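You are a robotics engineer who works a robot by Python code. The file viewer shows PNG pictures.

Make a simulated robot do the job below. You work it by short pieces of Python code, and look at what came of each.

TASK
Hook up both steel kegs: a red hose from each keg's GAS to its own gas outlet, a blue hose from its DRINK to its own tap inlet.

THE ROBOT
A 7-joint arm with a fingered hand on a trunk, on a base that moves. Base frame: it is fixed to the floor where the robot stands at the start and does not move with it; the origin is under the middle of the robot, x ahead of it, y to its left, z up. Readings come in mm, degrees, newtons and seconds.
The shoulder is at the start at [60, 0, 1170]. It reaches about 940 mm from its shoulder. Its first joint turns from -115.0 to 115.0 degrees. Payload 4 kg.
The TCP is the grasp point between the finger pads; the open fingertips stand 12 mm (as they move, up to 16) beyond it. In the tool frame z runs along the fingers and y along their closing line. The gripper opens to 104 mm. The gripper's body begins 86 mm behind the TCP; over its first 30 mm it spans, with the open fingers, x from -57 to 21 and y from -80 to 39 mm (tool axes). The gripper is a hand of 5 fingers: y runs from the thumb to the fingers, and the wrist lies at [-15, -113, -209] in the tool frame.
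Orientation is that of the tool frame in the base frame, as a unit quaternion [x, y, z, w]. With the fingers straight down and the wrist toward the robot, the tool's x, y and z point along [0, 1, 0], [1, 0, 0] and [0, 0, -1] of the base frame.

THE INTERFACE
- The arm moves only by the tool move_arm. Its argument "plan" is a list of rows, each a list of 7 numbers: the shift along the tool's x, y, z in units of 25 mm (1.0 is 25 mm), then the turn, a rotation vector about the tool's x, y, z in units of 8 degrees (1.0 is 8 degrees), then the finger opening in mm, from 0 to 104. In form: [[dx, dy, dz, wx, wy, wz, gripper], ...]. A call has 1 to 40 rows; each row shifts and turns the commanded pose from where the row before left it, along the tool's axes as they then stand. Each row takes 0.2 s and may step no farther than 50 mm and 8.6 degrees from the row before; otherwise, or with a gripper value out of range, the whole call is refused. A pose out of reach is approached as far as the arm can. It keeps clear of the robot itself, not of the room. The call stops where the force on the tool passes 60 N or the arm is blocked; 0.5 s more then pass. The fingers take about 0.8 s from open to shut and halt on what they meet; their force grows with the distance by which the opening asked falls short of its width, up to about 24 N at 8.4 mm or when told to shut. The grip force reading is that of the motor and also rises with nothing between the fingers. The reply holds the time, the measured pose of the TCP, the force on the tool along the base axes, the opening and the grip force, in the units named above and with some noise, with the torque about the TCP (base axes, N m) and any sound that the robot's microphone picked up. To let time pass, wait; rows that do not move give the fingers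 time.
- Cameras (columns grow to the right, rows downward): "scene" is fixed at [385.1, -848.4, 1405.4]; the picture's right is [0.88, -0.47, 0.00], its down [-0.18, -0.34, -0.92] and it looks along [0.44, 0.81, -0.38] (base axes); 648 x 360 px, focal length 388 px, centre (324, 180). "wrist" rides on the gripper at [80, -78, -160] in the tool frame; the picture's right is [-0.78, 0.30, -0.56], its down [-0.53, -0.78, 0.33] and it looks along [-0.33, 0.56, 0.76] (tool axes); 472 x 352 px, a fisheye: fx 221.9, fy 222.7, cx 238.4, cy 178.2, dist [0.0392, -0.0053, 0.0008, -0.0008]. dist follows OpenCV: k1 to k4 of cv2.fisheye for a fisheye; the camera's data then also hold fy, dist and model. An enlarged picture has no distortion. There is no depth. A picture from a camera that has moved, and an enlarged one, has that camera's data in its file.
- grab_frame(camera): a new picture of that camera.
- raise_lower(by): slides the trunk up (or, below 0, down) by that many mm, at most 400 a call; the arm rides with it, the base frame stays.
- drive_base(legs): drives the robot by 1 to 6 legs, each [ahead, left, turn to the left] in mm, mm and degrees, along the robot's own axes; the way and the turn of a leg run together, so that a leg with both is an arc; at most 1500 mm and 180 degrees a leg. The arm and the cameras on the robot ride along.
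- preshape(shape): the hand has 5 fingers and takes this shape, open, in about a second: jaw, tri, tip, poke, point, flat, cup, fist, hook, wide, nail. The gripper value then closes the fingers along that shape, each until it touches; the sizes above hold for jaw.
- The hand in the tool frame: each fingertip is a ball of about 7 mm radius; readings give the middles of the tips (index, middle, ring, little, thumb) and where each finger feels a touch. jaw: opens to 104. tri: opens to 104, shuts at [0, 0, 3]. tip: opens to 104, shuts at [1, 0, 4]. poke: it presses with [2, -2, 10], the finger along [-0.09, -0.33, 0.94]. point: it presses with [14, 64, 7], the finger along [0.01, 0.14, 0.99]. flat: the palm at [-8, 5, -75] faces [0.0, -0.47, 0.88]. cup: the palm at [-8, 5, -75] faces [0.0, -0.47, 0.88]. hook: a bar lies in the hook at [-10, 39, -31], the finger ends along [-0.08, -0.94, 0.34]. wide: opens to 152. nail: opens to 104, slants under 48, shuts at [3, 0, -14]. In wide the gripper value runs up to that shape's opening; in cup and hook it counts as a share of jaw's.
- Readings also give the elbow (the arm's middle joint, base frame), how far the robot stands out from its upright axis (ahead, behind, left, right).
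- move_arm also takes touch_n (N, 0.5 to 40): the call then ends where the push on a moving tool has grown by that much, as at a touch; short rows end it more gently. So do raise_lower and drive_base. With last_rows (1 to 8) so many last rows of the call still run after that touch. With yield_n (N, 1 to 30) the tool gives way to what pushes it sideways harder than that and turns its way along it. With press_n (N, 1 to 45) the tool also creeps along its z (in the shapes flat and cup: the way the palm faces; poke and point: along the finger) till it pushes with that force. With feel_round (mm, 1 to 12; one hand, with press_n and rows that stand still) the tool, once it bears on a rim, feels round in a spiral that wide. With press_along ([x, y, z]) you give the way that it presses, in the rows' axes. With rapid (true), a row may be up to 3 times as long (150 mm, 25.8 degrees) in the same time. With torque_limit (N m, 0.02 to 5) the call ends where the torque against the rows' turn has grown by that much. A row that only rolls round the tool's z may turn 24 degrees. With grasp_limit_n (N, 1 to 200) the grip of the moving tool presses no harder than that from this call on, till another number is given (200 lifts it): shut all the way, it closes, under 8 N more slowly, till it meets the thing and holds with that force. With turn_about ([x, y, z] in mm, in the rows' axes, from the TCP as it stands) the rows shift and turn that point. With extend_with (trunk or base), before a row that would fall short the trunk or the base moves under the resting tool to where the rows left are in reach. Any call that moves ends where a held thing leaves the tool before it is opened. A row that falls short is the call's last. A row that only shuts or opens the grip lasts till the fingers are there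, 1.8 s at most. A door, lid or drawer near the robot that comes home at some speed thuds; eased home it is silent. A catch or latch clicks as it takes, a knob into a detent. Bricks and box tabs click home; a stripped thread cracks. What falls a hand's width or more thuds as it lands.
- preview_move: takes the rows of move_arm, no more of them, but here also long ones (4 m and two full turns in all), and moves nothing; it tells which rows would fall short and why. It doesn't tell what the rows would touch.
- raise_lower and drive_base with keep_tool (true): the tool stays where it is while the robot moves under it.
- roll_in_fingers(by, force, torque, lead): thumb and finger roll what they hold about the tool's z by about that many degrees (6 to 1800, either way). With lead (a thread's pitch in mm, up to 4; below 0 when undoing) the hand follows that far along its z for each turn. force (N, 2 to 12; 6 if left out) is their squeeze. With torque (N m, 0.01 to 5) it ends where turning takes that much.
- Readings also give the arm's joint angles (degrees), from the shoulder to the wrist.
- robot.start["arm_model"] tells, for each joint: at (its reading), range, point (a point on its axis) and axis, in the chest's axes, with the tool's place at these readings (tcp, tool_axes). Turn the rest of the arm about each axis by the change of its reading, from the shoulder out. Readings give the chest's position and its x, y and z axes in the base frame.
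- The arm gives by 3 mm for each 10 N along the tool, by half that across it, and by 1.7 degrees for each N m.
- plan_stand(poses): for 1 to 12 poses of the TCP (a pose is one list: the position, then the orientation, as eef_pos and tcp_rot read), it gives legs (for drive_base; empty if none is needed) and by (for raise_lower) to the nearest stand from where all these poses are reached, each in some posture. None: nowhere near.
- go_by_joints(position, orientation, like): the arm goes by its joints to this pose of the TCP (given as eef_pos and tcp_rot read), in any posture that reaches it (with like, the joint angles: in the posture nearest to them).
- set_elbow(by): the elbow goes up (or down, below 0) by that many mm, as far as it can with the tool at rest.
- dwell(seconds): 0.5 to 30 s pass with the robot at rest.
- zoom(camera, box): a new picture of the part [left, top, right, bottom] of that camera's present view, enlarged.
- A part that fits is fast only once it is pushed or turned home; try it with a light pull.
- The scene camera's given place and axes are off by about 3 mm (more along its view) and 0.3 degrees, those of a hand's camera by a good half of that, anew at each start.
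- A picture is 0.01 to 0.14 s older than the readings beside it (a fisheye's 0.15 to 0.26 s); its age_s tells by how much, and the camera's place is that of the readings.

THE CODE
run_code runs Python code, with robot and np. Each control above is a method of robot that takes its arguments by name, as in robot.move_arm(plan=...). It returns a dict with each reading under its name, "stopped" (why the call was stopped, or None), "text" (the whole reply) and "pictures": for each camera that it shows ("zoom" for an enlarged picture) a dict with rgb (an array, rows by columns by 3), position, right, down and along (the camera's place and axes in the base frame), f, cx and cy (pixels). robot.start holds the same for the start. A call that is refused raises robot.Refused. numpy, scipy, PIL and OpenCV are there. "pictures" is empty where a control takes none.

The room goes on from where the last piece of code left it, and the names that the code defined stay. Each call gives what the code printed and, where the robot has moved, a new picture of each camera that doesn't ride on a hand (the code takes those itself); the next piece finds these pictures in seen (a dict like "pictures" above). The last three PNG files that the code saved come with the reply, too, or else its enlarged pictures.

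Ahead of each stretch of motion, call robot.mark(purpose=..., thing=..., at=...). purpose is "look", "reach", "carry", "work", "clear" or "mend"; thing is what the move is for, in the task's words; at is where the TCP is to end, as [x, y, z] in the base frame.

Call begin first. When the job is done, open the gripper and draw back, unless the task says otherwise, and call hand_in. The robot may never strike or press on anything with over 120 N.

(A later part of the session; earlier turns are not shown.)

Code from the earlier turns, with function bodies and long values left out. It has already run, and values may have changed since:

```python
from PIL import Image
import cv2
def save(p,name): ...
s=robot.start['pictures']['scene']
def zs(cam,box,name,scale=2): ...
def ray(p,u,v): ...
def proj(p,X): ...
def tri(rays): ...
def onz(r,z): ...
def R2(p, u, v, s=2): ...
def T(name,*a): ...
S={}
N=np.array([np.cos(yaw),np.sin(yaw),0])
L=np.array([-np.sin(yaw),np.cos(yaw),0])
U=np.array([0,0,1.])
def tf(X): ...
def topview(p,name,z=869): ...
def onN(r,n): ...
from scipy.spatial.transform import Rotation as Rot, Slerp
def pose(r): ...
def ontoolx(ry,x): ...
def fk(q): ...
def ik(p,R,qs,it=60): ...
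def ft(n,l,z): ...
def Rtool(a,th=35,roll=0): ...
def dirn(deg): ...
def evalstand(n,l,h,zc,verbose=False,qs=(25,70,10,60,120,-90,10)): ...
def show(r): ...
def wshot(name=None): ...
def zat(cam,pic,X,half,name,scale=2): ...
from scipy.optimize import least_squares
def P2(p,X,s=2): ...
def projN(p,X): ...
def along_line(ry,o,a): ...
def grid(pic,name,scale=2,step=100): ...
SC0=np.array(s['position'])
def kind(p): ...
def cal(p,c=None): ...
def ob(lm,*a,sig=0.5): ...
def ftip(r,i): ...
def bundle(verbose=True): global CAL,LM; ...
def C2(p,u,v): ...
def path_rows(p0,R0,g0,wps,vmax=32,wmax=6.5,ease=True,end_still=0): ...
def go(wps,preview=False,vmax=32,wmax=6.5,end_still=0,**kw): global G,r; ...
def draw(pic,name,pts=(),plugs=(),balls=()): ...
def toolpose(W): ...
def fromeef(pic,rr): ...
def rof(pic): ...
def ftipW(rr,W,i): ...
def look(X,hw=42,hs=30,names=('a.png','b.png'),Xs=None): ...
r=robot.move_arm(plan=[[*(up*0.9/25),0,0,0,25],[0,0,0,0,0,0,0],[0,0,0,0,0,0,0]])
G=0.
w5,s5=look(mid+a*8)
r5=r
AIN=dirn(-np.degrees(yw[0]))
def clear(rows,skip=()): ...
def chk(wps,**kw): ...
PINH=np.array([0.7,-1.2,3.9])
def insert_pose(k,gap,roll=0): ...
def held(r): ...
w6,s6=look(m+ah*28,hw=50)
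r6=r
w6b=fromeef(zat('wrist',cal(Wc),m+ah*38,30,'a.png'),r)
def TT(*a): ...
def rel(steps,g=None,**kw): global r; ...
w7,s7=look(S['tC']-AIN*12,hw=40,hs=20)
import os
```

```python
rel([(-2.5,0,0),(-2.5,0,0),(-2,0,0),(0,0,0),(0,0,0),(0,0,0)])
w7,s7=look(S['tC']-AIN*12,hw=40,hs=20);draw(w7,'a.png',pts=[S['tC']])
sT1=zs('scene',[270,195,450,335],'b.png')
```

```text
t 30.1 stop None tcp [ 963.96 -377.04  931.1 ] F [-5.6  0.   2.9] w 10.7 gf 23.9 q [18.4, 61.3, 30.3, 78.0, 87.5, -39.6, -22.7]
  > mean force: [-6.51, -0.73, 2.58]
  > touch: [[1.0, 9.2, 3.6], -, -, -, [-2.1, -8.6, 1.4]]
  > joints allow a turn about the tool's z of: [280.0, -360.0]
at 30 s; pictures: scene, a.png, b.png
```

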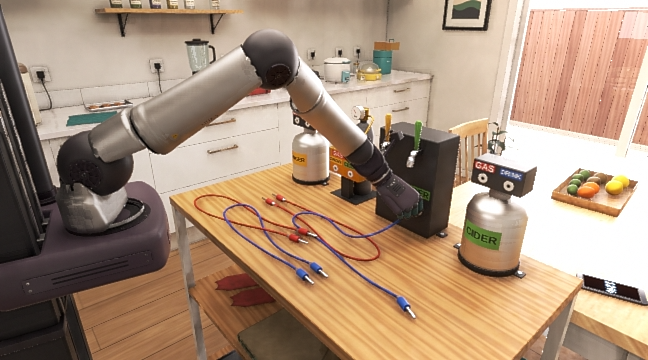

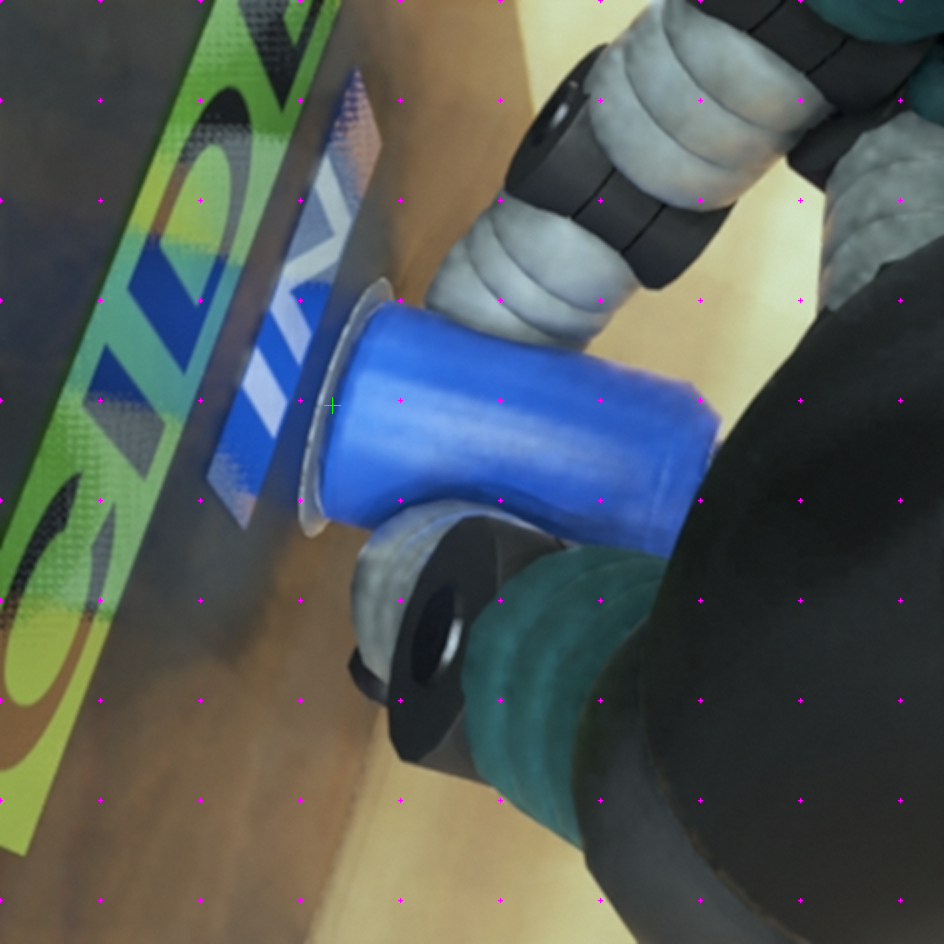

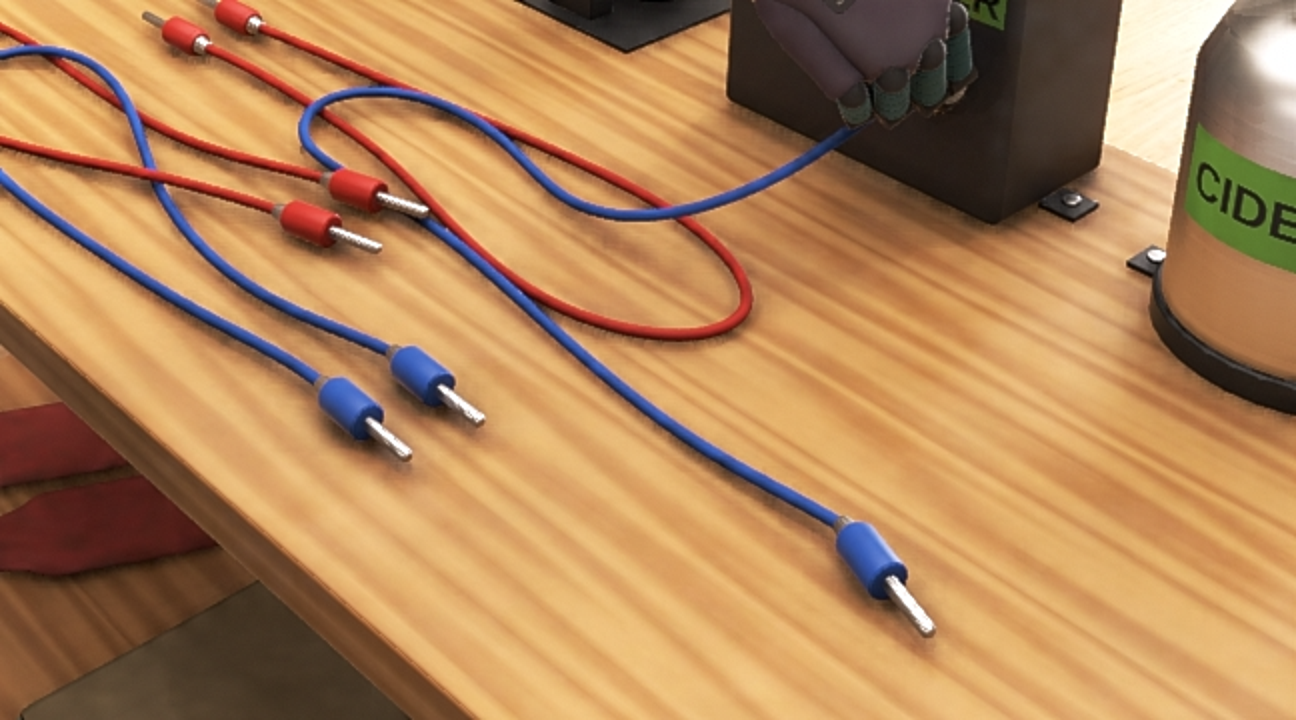

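```python
rel([(-2.5,0,-.5),(-2.5,0,-.5),(-1.8,0,0),(0,0,0),(0,0,0),(0,0,0)])
w7,s7=look(S['tC']-AIN*12,hw=40,hs=20);draw(w7,'a.png',pts=[S['tC']])
Xg=onz(C2(sT1,878,565),869);sP=zat('scene',cal(s),Xg,18,'b.png');draw(sP,'b.png')
```

```text
t 31.4 stop None tcp [ 962.45 -376.9   931.3 ] F [ 7.9 -2.1  1.7] w 10.7 gf 23.8 q [18.5, 60.7, 29.9, 79.3, 86.2, -39.0, -20.9]
  > mean force: [7.07, -0.73, 1.52]
  > touch: [[1.9, 8.2, 3.4], -, -, -, [-0.1, -9.4, 2.3]]
  > joints allow a turn about the tool's z of: [280.0, -360.0]
at 31 s; pictures: scene, a.png, b.png
```

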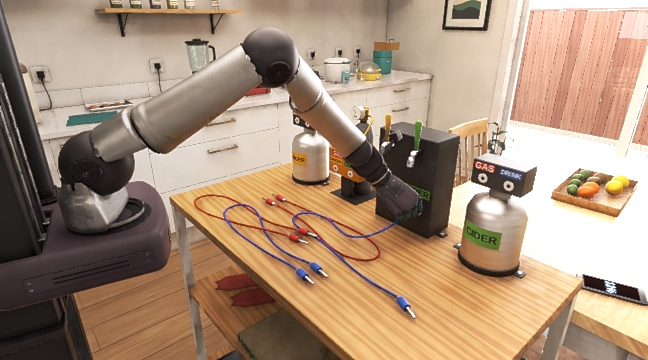

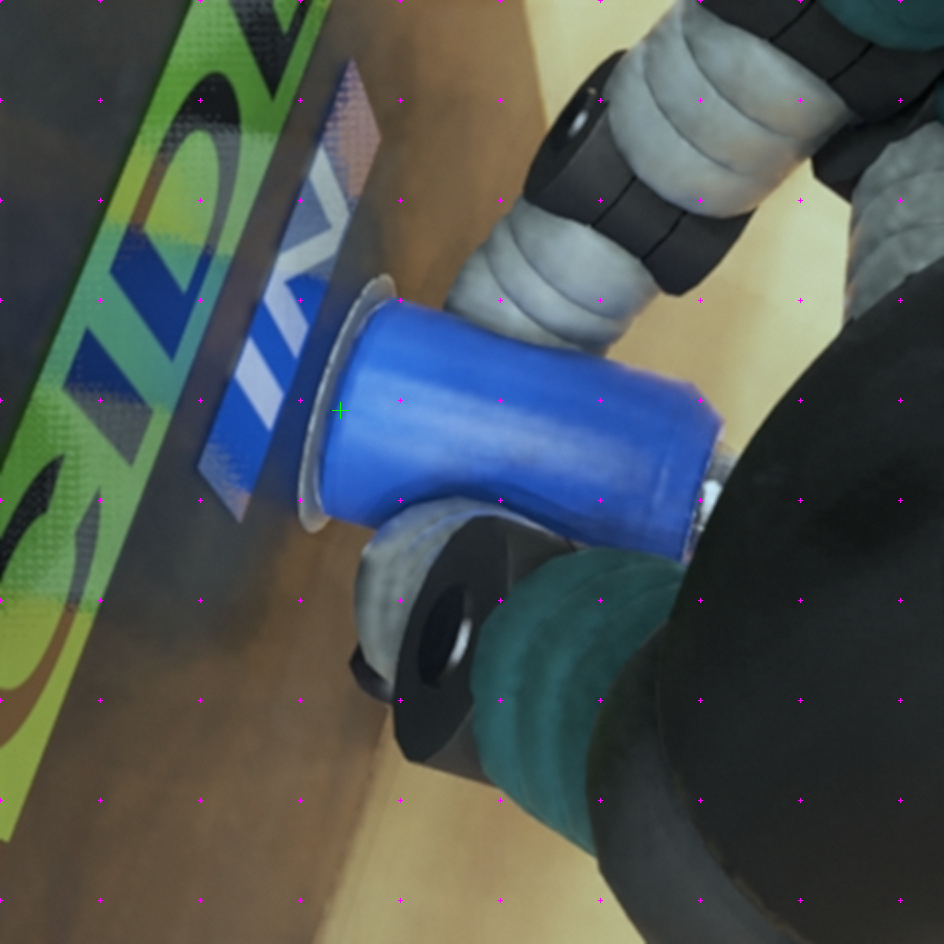

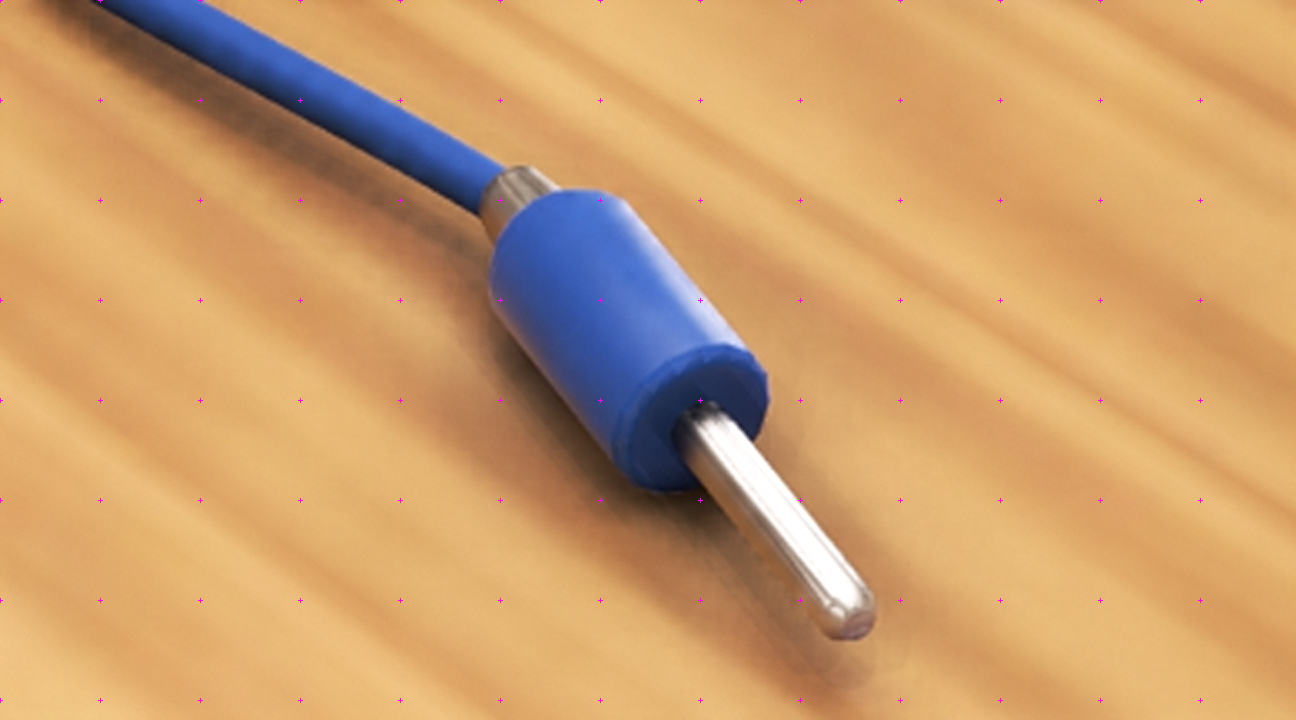

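```python
def plug_from_scene(pic,tipuv,coneuv,zt=868.8,zc=869.3):
    t=onz(C2(pic,*tipuv),zt);c=onz(C2(pic,*coneuv),zc);a=t-c;ln=np.linalg.norm(a);a[2]=0;a/=np.linalg.norm(a)
    m=t-a*41.5;m[2]=869;print('mid',tf(m),'dir',round(np.degrees(np.arctan2(a@L,a@N)),1),'len',round(ln,1));return m,a
def ang(a): return np.degrees(np.arctan2(a@L,a@N))
mid,a=plug_from_scene(sP,(843,608),(505,195))
PIN=np.array([0.6,-1.0,3.5]);BACK=1.5
def grasp_pose(mid,a,th=35): Rg=Rtool(a,th);return mid-a*BACK+U*0.6-Rg@PIN,Rg
pg,Rg=grasp_pose(mid,a)
def release(thing,wps,g=30,**kw):
    global r,G
    robot.mark(purpose='clear',thing=thing,at=list(wps[0][0]))
    p,R=pose(r);r=robot.move_arm(plan=[[*(R.T@AIN*2.5/25),0,0,0,0.],[0,0,0,0,0,0,float(g)]]);G=float(g);show(r)
p,R=pose(r);G=30.
wps=[(p-AIN*30+U*28,R,30),(ft(850,-420,975),Rtool(dirn(-25),35,6),30),(ft(720,-520,935),Rtool(dirn(-95)),28),(pg+U*24,Rg,28)]
chk(wps)
```

```text
mid [ 722.47 -544.55  869.  ] dir -110.5 len 63.9
clearance [(('cam', 'tapG'), 12), (('cam', 'tapC'), 16), (('palm', 'tapC'), 24), (('cam', 'tapbox'), 32), (('wrist', 'tapC'), 32), (('brk', 'tapG'), 35)] q [  23.   79.   24.   46.  128. -102.   21.]
21 every row is in reach
at 31 s; pictures: scene
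```

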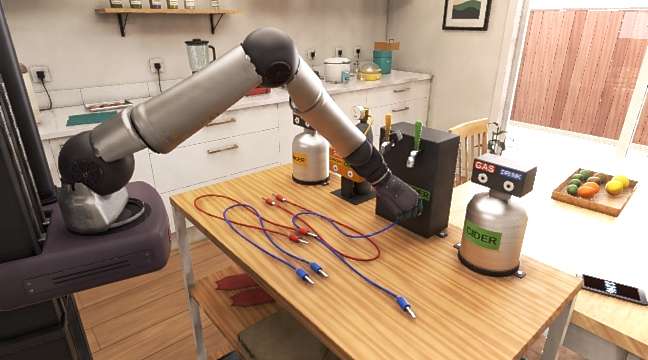

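```python
release('blue hose',wps)
robot.mark(purpose='reach',thing='blue hose',at=list(pg))
go(wps,vmax=30,end_still=1)
w8,s8=look(mid+a*8+U*5);r8=r
for pic,nm in ((w8,'a.png'),(s8,'b.png')): draw(pic,nm,plugs=[(mid,a)],balls=[ftip(r,0),ftip(r,4)])
```

```text
t 33.0 stop None tcp [ 961.27 -375.3   928.6 ] F [-0.1  0.3  0.1] w 28.2 gf 0.0 q [18.5, 61.0, 29.9, 79.1, 86.5, -39.1, -21.3]
  > joints allow a turn about the tool's z of: [280.0, -360.0]
t 37.8 stop None tcp [ 721.83 -541.77  896.8 ] F [-0.6  0.7 -0.1] w 26.5 gf 0.1 q [21.2, 78.1, 19.6, 46.2, 131.6, -101.1, 19.8]
  > joints allow a turn about the tool's z of: [160.0, -360.0]
  err [-1.1  -1.32  0.68] [0.13 0.29 0.36]
at 38 s; pictures: scene, a.png, b.png
```

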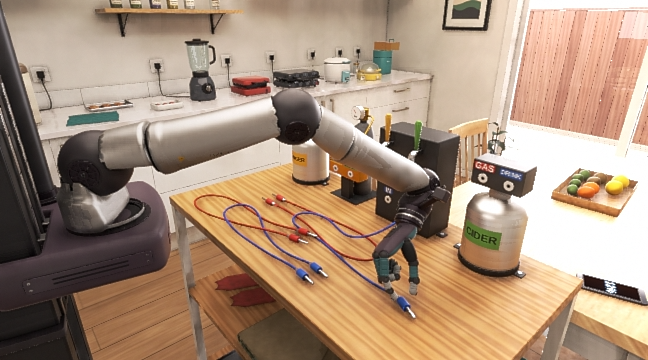

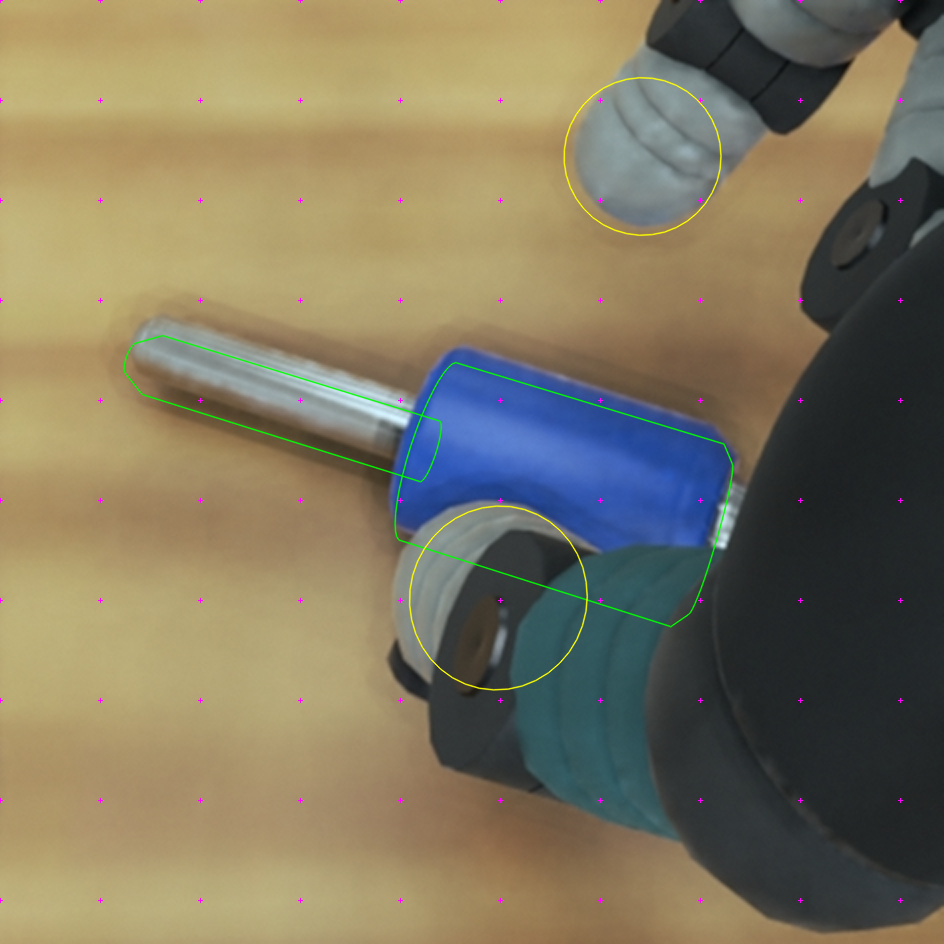

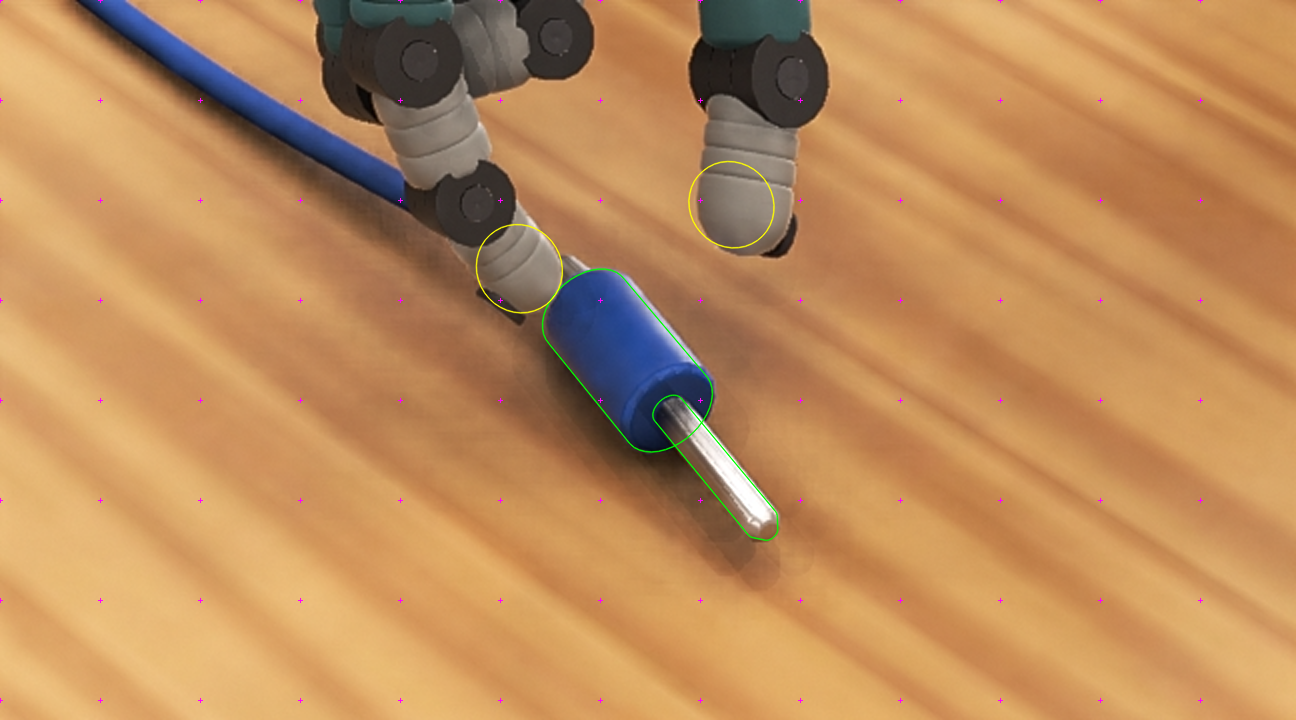

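```python
def grab(pg,Rg,gopen,**kw):
    global r,G
    go([(pg,Rg,gopen)],vmax=10,touch_n=3)
    p,R=pose(r);lift=0.7 if r['force'][2]>2 else 0
    r=robot.move_arm(plan=[[*(R.T@U*lift/25),0,0,0,float(gopen)]]*(lift>0)+[[0,0,0,0,0,0,0.]]*2,**kw);G=0.;show(r);print(r['fingertips'])
grab(pg-N*1.2,Rg,28,grasp_limit_n=23)
def insert_pose(k,gap,roll=0,th=35):
    Ri=Rtool(AIN,th,roll);return S[k]-AIN*(44.5+BACK+gap)-Ri@PINH,Ri
p,R=pose(r);pi,Ri=insert_pose('cD',16,0,30)
wps=[(p+U*35,R,0),(ft(770,-575,1000),Rtool(dirn(-55),33),0),(pi-AIN*45-U*5,Rtool(dirn(-8),30),0),(pi,Ri,0)]
chk(wps+[(insert_pose('cD',-31,0,30)[0],Ri,0)])
w8,s8=look(mid+a*8);r8=r
for pic,nm in ((w8,'a.png'),(s8,'b.png')): draw(pic,nm,plugs=[(mid,a)])
```

```text
t 39.3 stop None tcp [ 724.47 -541.44  872.6 ] F [-0.1  0.4  3.1] w 26.6 gf 0.0 q [20.8, 81.2, 19.6, 43.9, 131.3, -100.0, 20.7]
  > touch: [-, -, -, -, [-5.0, -23.8, 12.1]]
  > joints allow a turn about the tool's z of: [160.0, -360.0]
  err [ 2.74 -0.99  0.48] [-0.09 -0.27 -0.4 ]
t 40.5 stop None tcp [ 723.1  -542.05  871.9 ] F [-0.2 -0.4  1.3] w 11.0 gf 11.1 q [20.9, 81.0, 19.6, 44.2, 131.4, -99.9, 20.8]
  > mean force: [0.75, 0.05, 2.63]
  > touch: [[1.4, 7.7, 3.6], -, -, -, [1.6, -10.3, 4.0]]
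  > joints allow a turn about the tool's z of: [160.0, -360.0]
[[0.8, 11.8, 4.5], [-7.3, -2.9, -49.5], [-25.1, -6.9, -57.9], [-36.2, -7.6, -62.7], [0.4, -15.1, 2.6]]
clearance [(('knuck', 'table'), 28), (('wrist', 'cKeg'), 35), (('wrist', 'tapC'), 36), (('knuck', 'cHead'), 40), (('thumb', 'cHead'), 43), (('knuck', 'cKeg'), 54)] q [ 36.  61.  43.  54. 100. -47. -72.]
22 every row is in reach
at 41 s; pictures: scene, a.png, b.png
```

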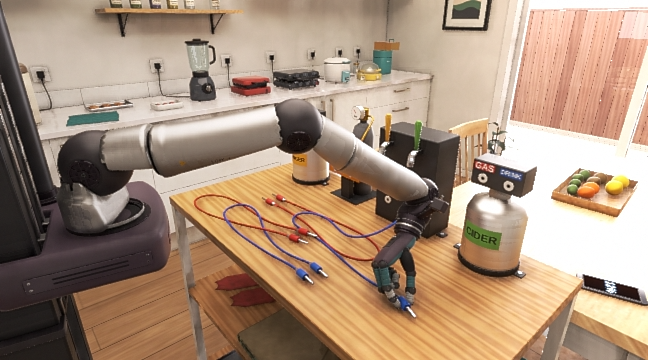

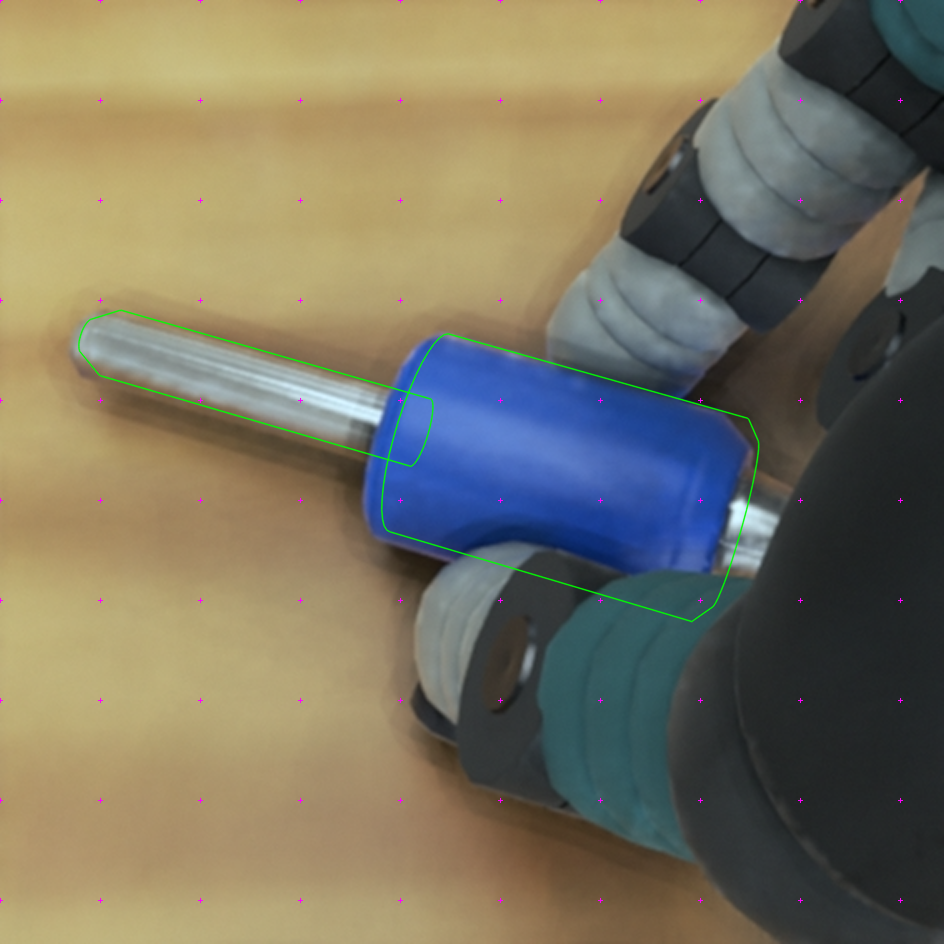

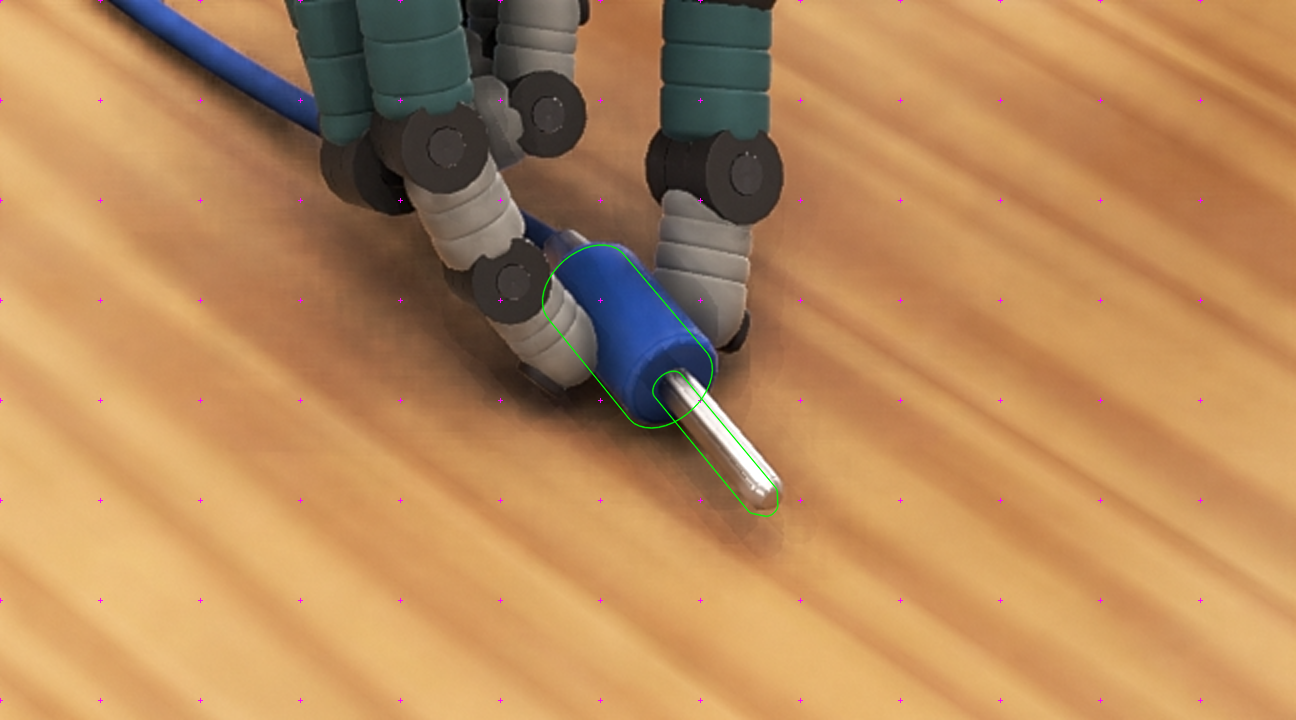

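```python
SEG=[((0.8,12,4),(1,21,-9),7),((1,21,-9),(3,33,-32),8),((3,33,-32),(8,22,-80),9),((-11,37,-28),(-10,24,-80),9),((-11,37,-28),(-10,8,-26),8),((-28,27,-32),(-28,22,-80),9),((-28,27,-32),(-26,3,-30),8),((-44,18,-41),(-45,20,-80),9),((-44,18,-41),(-40,-2,-38),8),((8,22,-80),(-45,20,-80),11),((8,0,-100),(-45,0,-100),20)]
def vis(k,roll,th=35,gap=16):
    pi,Ri=insert_pose(k,gap,roll,th);o=Ri.T@(S[k]-AIN*(gap+3)-pi);d=Ri.T@(SC0-S[k]);d/=np.linalg.norm(d);best=1e9
    for A,B,rad in SEG:
        X=np.linspace(A,B,15);best=min(best,np.linalg.norm(np.cross(X-o,d),axis=1).min()-rad)
    return round(best)
rolls=(11,0,-10,-20,-30,-40)
print(rolls)
for k in S: print(k,[vis(k,ro) for ro in rolls],[vis(k,ro,30) for ro in rolls])
for ro in (-20,-30):
    pi,Ri=insert_pose('cD',16,ro,30)
    wps=[(p+U*35,R,0),(ft(770,-575,1000),Rtool(dirn(-55),33,ro*.4),0),(pi-AIN*45-U*5,Rtool(dirn(-8),30,ro),0),(pi,Ri,0)]
    chk(wps+[(insert_pose('cD',-31,ro,30)[0],Ri,0)])
```

```text
(11, 0, -10, -20, -30, -40)
mG [10, 14, 16, 18, 18, 18] [8, 13, 15, 17, 18, 18]
mC [8, 11, 14, 16, 17, 17] [5, 10, 13, 15, 17, 17]
tG [3, 4, 9, 11, 13, 14] [0, 2, 8, 10, 13, 14]
tC [-1, -1, 3, 8, 10, 12] [-5, -3, 3, 7, 9, 12]
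cG [-7, -6, -6, -4, 1, 4] [-8, -8, -8, -2, 1, 4]
cD [-6, -8, -8, -8, -2, 2] [-3, -5, -7, -5, -2, 1]
gG [18, 19, 21, 20, 21, 22] [16, 18, 20, 20, 21, 22]
gD [16, 18, 19, 20, 20, 21] [14, 17, 19, 20, 20, 21]
clearance [(('knuck', 'table'), 28), (('wrist', 'tapC'), 31), (('wrist', 'cKeg'), 35), (('thumb', 'cHead'), 37), (('knuck', 'cHead'), 40), (('palm', 'cHead'), 51)] q [ 25.  57.  23.  64.  80. -44. -46.]
22 every row is in reach
clearance [(('cam', 'tapC'), 25), (('knuck', 'table'), 27), (('wrist', 'tapC'), 28), (('wrist', 'cKeg'), 35), (('thumb', 'cHead'), 36), (('knuck', 'cHead'), 40)] q [ 19.  57.  14.  66.  70. -47. -35.]
23 every row is in reach
at 41 s; pictures: scene
```

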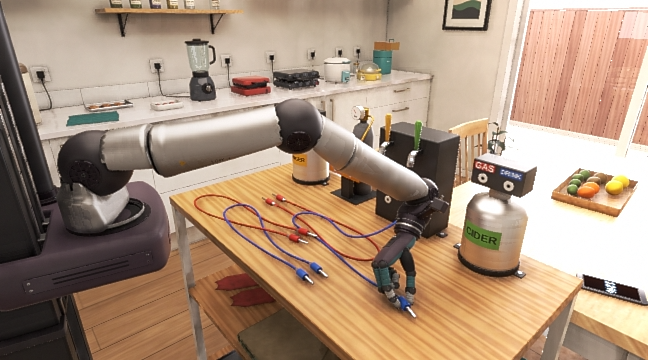

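```python
from scipy.ndimage import map_coordinates, gaussian_filter
SH=np.array([8.6,27.6,0.7,2.0,1.4])  # radius, length, front chamfer, rear chamfer length, depth
tt=np.linspace(0,2*np.pi,48,endpoint=False)[:,None]
def barrel_pts(face,a,sh=None):
    rad,ln,c1,c2,c3=SH if sh is None else sh
    e1=np.cross(a,U);e1/=np.linalg.norm(e1);e2=np.cross(a,e1);c=np.cos(tt)*e1+np.sin(tt)*e2
    return np.r_[face+c*(rad-c1),face-a*c1+c*rad,face-a*(ln-c2)+c*rad,face-a*ln+c*(rad-c3)]
def colmask(pic,col):
    im=pic['rgb'].astype(float);sm=im.sum(2)+30
    f=(im[...,2]-np.maximum(im[...,0],im[...,1]*.9))/sm if col=='b' else (im[...,0]-1.45*im[...,1]-.0*im[...,2])/sm
    return gaussian_filter(f,.6)
def outline(pic,col,X,thr=None):
    from skimage import measure
    return None
def contour(pic,col,face,a,tol=7):
    f=colmask(pic,col);q=cal(pic);hull=cv2.convexHull(projN(q,barrel_pts(face,a)).astype(np.float32))[:,0]
    inner=np.zeros(f.shape,np.uint8);cv2.fillConvexPoly(inner,hull.astype(np.int32),1)
    hi=np.percentile(f[inner>0],65);thr=.5*hi
    big=cv2.resize(f,None,fx=4,fy=4,interpolation=cv2.INTER_CUBIC);mk=(big>thr).astype(np.uint8)
    cs,_=cv2.findContours(mk,cv2.RETR_EXTERNAL,cv2.CHAIN_APPROX_NONE)
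    P=np.concatenate([c[::6,0] for c in cs if len(c)>200]).astype(float);P=(P+.5)/4-.5
    d=hull_dist(hull,P);return P[np.abs(d)<tol]
def hull_dist(h,P):
    e=np.roll(h,-1,0)-h;ln=np.linalg.norm(e,axis=1);k=ln>1e-6;n=np.c_[e[k,1],-e[k,0]]/ln[k,None];h=h[k]
    if ((h.mean(0)-h)*n).sum(1).mean()>0:n=-n
    return ((P[:,None,:]-h[None])*n[None]).sum(2).max(1)
def hull_of(q,X):
    uv=projN(q,X);return uv[cv2.convexHull(uv.astype(np.float32),returnPoints=False)[:,0]]
TIPL=27.6
def fitplug(views,face0,a0,col,tips=(),prior=None,shape=False,tol=9):
    e1=np.cross(U,a0);e1/=np.linalg.norm(e1);e2=np.cross(a0,e1)
    def un(x): a=a0+e1*np.radians(x[3])+e2*np.radians(x[4]);return face0+x[:3],a/np.linalg.norm(a),(x[5:10] if shape else SH),(x[10] if shape else TIPL)
    x=np.r_[np.zeros(5),SH,TIPL] if shape else np.zeros(5)
    for tl in (tol,tol/2,2.):
        f,a,sh,_=un(x);Ps=[contour(v,col,f,a,tl*(1 if kind(v)=='w' else .6)) for v in views];qs=[cal(v) for v in views]
        def res(x):
            f,a,sh,tl_=un(x);X=barrel_pts(f,a,sh);e=[hull_dist(hull_of(q,X),P)/1.2 for q,P in zip(qs,Ps)]
            for pic,u,v in tips: e.append((P2(cal(pic),f+a*tl_)-[u,v])/1.5)
            if prior is not None: e.append(prior(f,a))
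            if shape: e.append((x[5:10]-SH)/1.)
            return np.concatenate(e)
        so=least_squares(res,x,loss='cauchy',f_scale=1.,diff_step=None,x_scale=1.);x=so.x
    f,a,sh,tl_=un(x)
    if shape: print('shape',sh,tl_)
    return f,a,Ps
def intool(rr,f,a):
    p,R=pose(rr);ft_=R.T@(f-p);at=R.T@a;return 'face',ft_,'tip',ft_+at*TIPL,'pitch %.1f yaw %.1f'%(35-np.degrees(np.arctan2(at[2],at[0])),np.degrees(np.arcsin(at[1])))
def drawfit(pic,name,f,a,P=None,pts=()):
    im=cv2.resize(pic['rgb'],None,fx=2,fy=2,interpolation=cv2.INTER_CUBIC);q=cal(pic)
    for x in range(0,im.shape[1],100):
        for y in range(0,im.shape[0],100): cv2.drawMarker(im,(x,y),(255,0,255),0,5,1)
    e1=np.cross(a,U);e1/=np.linalg.norm(e1);e2=np.cross(a,e1);c=np.cos(tt)*e1+np.sin(tt)*e2
    for X in (barrel_pts(f,a),np.r_[f+c*3,f+a*TIPL+c*3,f+a*(TIPL+2.8)+c*1.3]):
        cv2.polylines(im,[(((hull_of(q,X)+.5)*2-.5)*8).astype(np.int32)],True,(0,255,0),1,cv2.LINE_AA,3)
    if P is not None:
        for u in P: cv2.circle(im,tuple(int(round(x)) for x in (u+.5)*2-.5),1,(255,255,0),-1)
    for X in pts: cv2.drawMarker(im,tuple(int(round(x)) for x in P2(q,X)),(0,255,0),0,16,1)
    Image.fromarray(im).save(name)
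f8,a8,Ps=fitplug([w8,s8],mid+a*14.5,a,'b',tips=[(w8,107,344),(s8,763,492)],shape=True);print(*intool(r8,f8,a8))
drawfit(w8,'a.png',f8,a8,Ps[0]);drawfit(s8,'b.png',f8,a8,Ps[1])
f,a_,Ps=fitplug([w8],mid+a*14.5,a,'b',tips=[(w8,107,344)]);print('wrist only',*intool(r8,f,a_))
m6,ah6=held(r6)
f,a_,Ps=fitplug([w6],m6+ah6*14+U,ah6,'b',tips=[(w6,386,400)]);print('w6',*intool(r6,f,a_),tf(f+a_*TIPL));drawfit(w6,'c.png',f,a_,Ps[0])
```

```text
shape [ 8.59 27.48  0.93  4.53  0.99] 26.51360674947493
face [13.3  -1.33 11.8 ] tip [35.75 -1.84 27.85] pitch -0.6 yaw -1.0
wrist only face [12.86 -0.83 12.75] tip [35.32 -1.13 28.79] pitch -0.6 yaw -0.6
w6 face [12.23 -0.14 10.42] tip [34.91  0.38 26.14] pitch 0.3 yaw 1.1 [ 958.58 -376.55  928.88]
at 41 s; pictures: a.png, b.png, c.png
```

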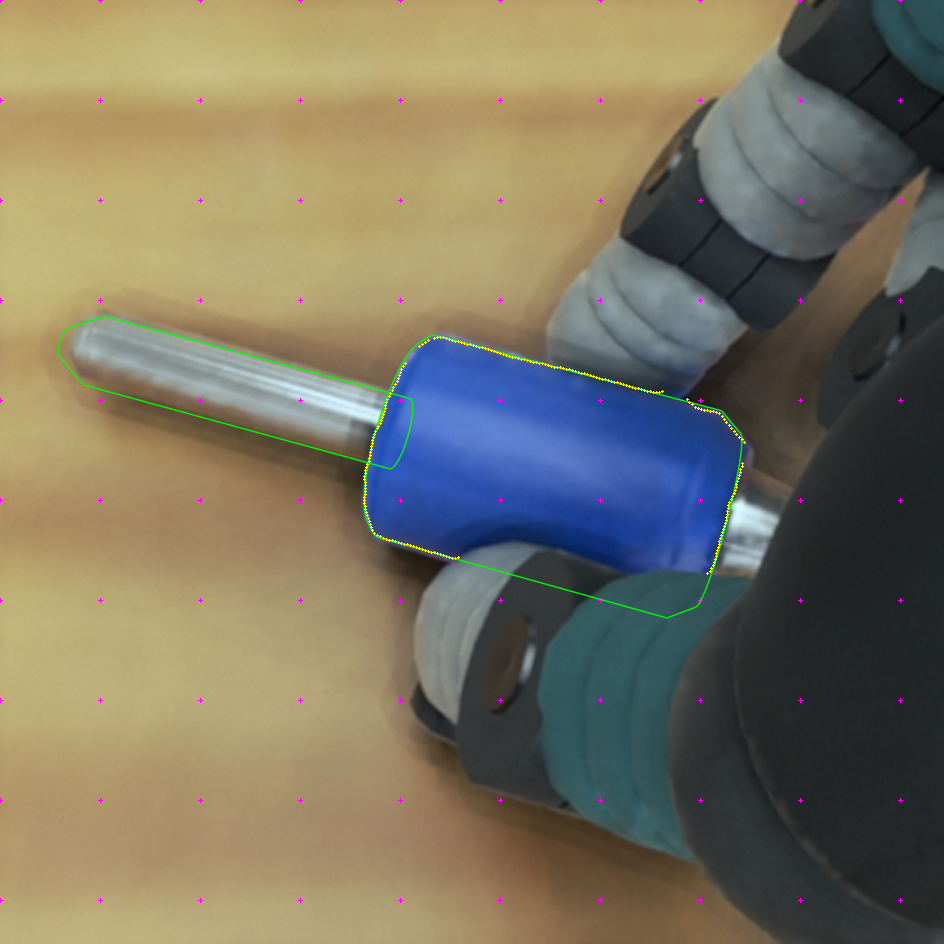

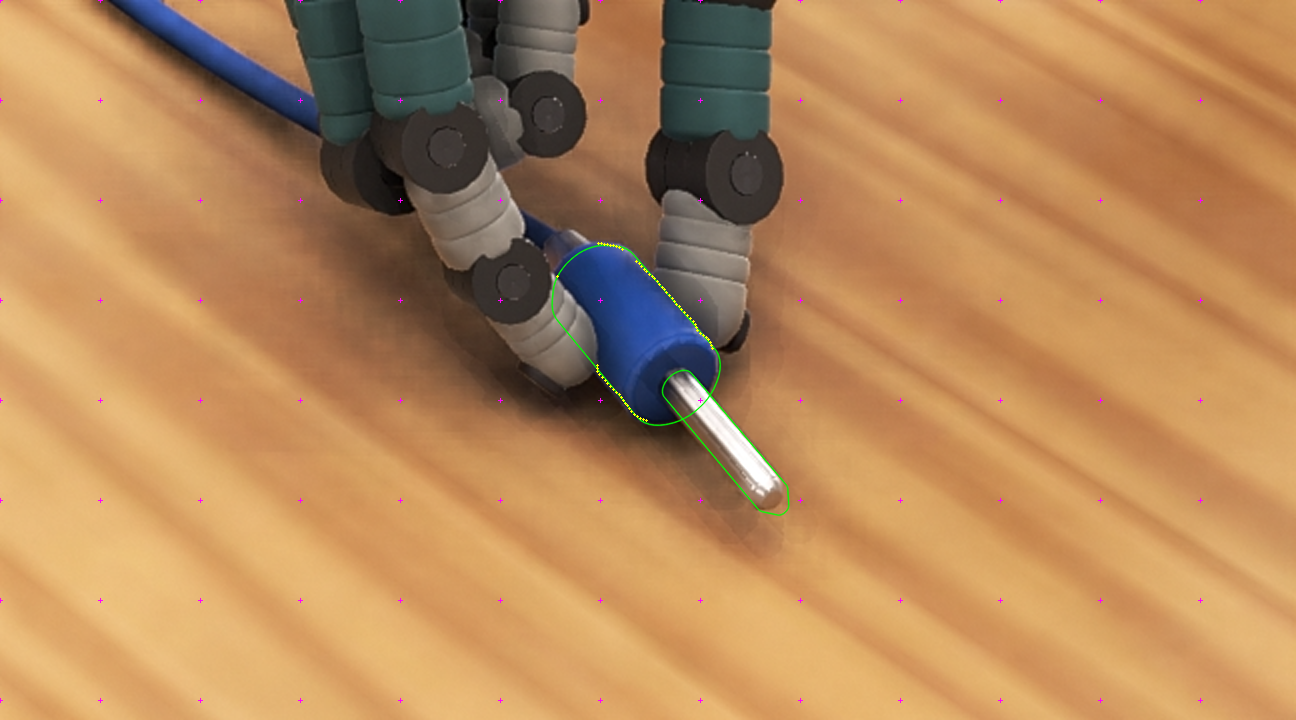

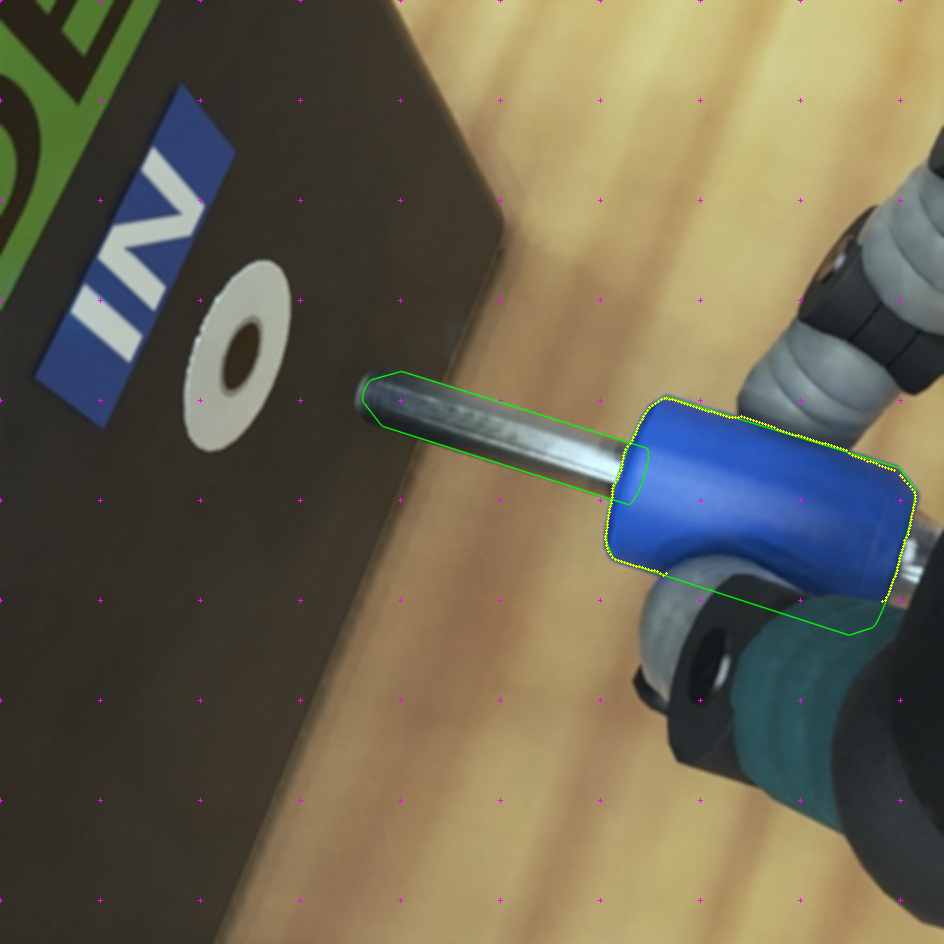

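```python
SH=np.array([8.59,27.5,0.9,3.5,1.1]);TIPL=26.5
f5,a5,Ps=fitplug([w5,s5],*(lambda p,R:(p+R@np.array([12.5,-1,11.5]),R@np.array([.819,0,.574])))(*pose(r5)),'b',tips=[(w5,116,327),(s5,802,484)],shape=True);print(*intool(r5,f5,a5))
for nm,rr,w_,tp in (('w5',r5,w5,(116,327)),('w8',r8,w8,(107,344)),('w6',r6,w6,(387,400))):
    m_,ah_=held(rr)
    f,a_,Ps=fitplug([w_],m_+ah_*14,ah_,'b',tips=[(w_,*tp)]);print(nm,*intool(rr,f,a_),tf(f+a_*TIPL))
# pivot-only reading: tip ray against the pitch circle
def pivot(rr,w_,tp,tip0,piv):
    p,R=pose(rr);o,d=C2(w_,*tp);o=R.T@(o-p);d=R.T@d;out=[]
    for ph in np.arange(-10,40,.1):
        X=piv+Rot.from_euler('y',ph,degrees=True).apply(tip0-piv);out.append((np.linalg.norm(np.cross(X-o,d)),ph,X))
    return min(out,key=lambda x:x[0])
p5,R5=pose(r5);o,d=C2(w5,116,327);t5=f5+a5*TIPL;t5=R5.T@(o+d*((t5-o)@d)-p5)
print(pivot(r6,w6,(387,400),t5,np.array([.8,-1.2,3.8])));print(pivot(r6,w6b,(438,385),t5,np.array([.8,-1.2,3.8])))
```

```text
shape [ 8.61 27.58  1.26  3.51  1.03] 26.014524981133846
face [12.66 -1.52  9.72] tip [34.59 -1.79 24.59] pitch 0.9 yaw -0.6
w5 face [12.23 -1.17 10.35] tip [33.97 -1.32 25.51] pitch 0.1 yaw -0.3 [ 754.02 -609.36  869.61]
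w8 face [13.27 -1.29 11.86] tip [34.86 -1.75 27.22] pitch -0.4 yaw -1.0 [ 709.09 -583.97  869.65]
w6 face [12.66 -0.55  9.49] tip [34.51  0.   24.47] pitch 0.6 yaw 1.2 [ 957.3  -376.37  930.06]
(np.float64(0.6015690683861095), np.float64(5.499999999999945), array([35.96, -1.72, 21.17]))
(np.float64(1.2425628346716944), np.float64(11.699999999999925), array([37.63, -1.72, 17.27]))
at 41 s; pictures: none, as the robot has not moved
```

```python
def mkprior(rr,f0t,a0t,sy=.35):
    p,R=pose(rr);pv=np.array([.8,-1.2,3.8]);s0=(f0t-pv)@a0t;c0=f0t-a0t*s0
    def pr(f,a):
        ft_=R.T@(f-p);at=R.T@a;c=ft_-at*s0-c0
        return np.array([c[0]/.15,c[1]/.8,c[2]/.15,np.degrees(at[1]-a0t[1])/sy])*1.0
    return pr
def fitheld(rr,w_,tp,ref,col,init=5,sy=.35):
    f0t,a0t=ref;p,R=pose(rr);pv=np.array([.8,-1.2,3.8]);Q=Rot.from_euler('y',init,degrees=True)
    f,a=p+R@(pv+Q.apply(f0t-pv)),R@Q.apply(a0t);pr=mkprior(rr,f0t,a0t,sy)
    f,a,Ps=fitplug([w_],f,a,col,tips=[(w_,*tp)]*6,prior=lambda f,a:np.tile(pr(f,a)/3,60),tol=14)
    return f,a,Ps
def refof(rr,w_,tp,col):
    m_,ah_=held(rr);f,a_,Ps=fitplug([w_],m_+ah_*14.5,ah_,col,tips=[(w_,*tp)]);p,R=pose(rr);return R.T@(f-p),R.T@a_
ref5=refof(r5,w5,(116,327),'b');ref8=refof(r8,w8,(107,344),'b')
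for nm,w_,tp,ini in (('w6',w6,(387,400),4),('w6b',w6b,(438,385),9)):
    f,a_,Ps=fitheld(r6,w_,tp,ref5,'b',ini);print(nm,*intool(r6,f,a_),tf(f+a_*TIPL))
drawfit(w6b,'a.png',f,a_,Ps[0])
```

```text
w6 face [12.47 -0.4  10.1 ] tip [34.53 -0.4  24.77] pitch 1.4 yaw -0.0 [ 957.5  -375.93  929.91]
w6b face [13.56 -0.68  8.51] tip [37.52 -0.79 19.84] pitch 9.7 yaw -0.2 [ 957.11 -376.65  935.64]
at 41 s; pictures: a.png
```

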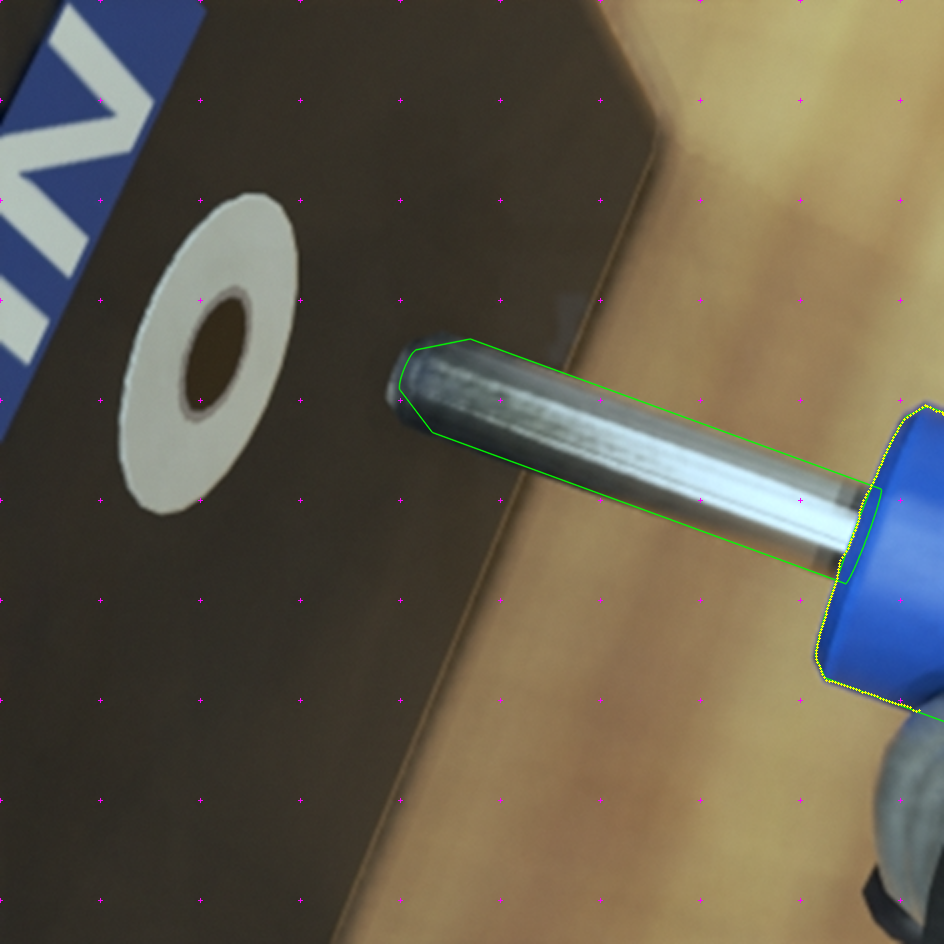

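```python
p,R=pose(r);pi,Ri=insert_pose('cD',15,-15,30)
wps=[(p+U*35,R,0),(ft(770,-575,1000),Rtool(dirn(-55),33,-6),0),(pi-AIN*45-U*5,Rtool(dirn(-8),30,-15),0),(pi,Ri,0)]
robot.mark(purpose='carry',thing='blue hose',at=list(pi))
go(wps,vmax=30,end_still=1);print(r['fingertips'])
def look2(k,hs=14):
    m,ah=held(r);W=fromeef(wshot(),r)
    w=fromeef(robot.zoom(camera='wrist',box=boxat('wrist',cal(W),m+ah*26,47))['pictures']['zoom'],r)
    sc=robot.zoom(camera='scene',box=boxat('scene',cal(s),S[k]-AIN*25,hs));print(sc['text'],sc.get('clock'))
    return w,sc['pictures']['zoom']
def boxat(cam,pic,X,half):
    u,v=proj(pic,X);k=1.8 if cam=='scene' else 1
    return [int(round(x)) for x in (u-half*k,v-half,u+half*k,v+half)]
w9,s9=look2('cD',22);r9=r
draw(w9,'a.png',pts=[S['cD']]);draw(s9,'b.png',pts=[S['cD']])
```

```text
t 42.0 stop stopped in row 6: the held thing left the tool; the commanded pose is now the measured one tcp [ 725.15 -543.44  927.  ] F [ 0.3 -1.3 -0.1] w 2.0 gf 0.0 q [21.3, 71.7, 20.2, 54.6, 127.1, -98.2, 15.4]
  > joints allow a turn about the tool's z of: [170.0, -360.0]
  > stopped in row 6: the held thing left the tool; the commanded pose is now the measured one
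  err [-185.23   59.81 -153.39] [  8.96 -14.17 -99.12]
[[1.1, 7.1, 3.8], [-8.8, -4.0, -46.9], [-25.1, -7.7, -56.2], [-37.0, -7.9, -61.7], [0.9, -8.3, 3.9]]
8.18 times; it has an f, cx and cy of its own None
at 42 s; pictures: scene, a.png, b.png
```

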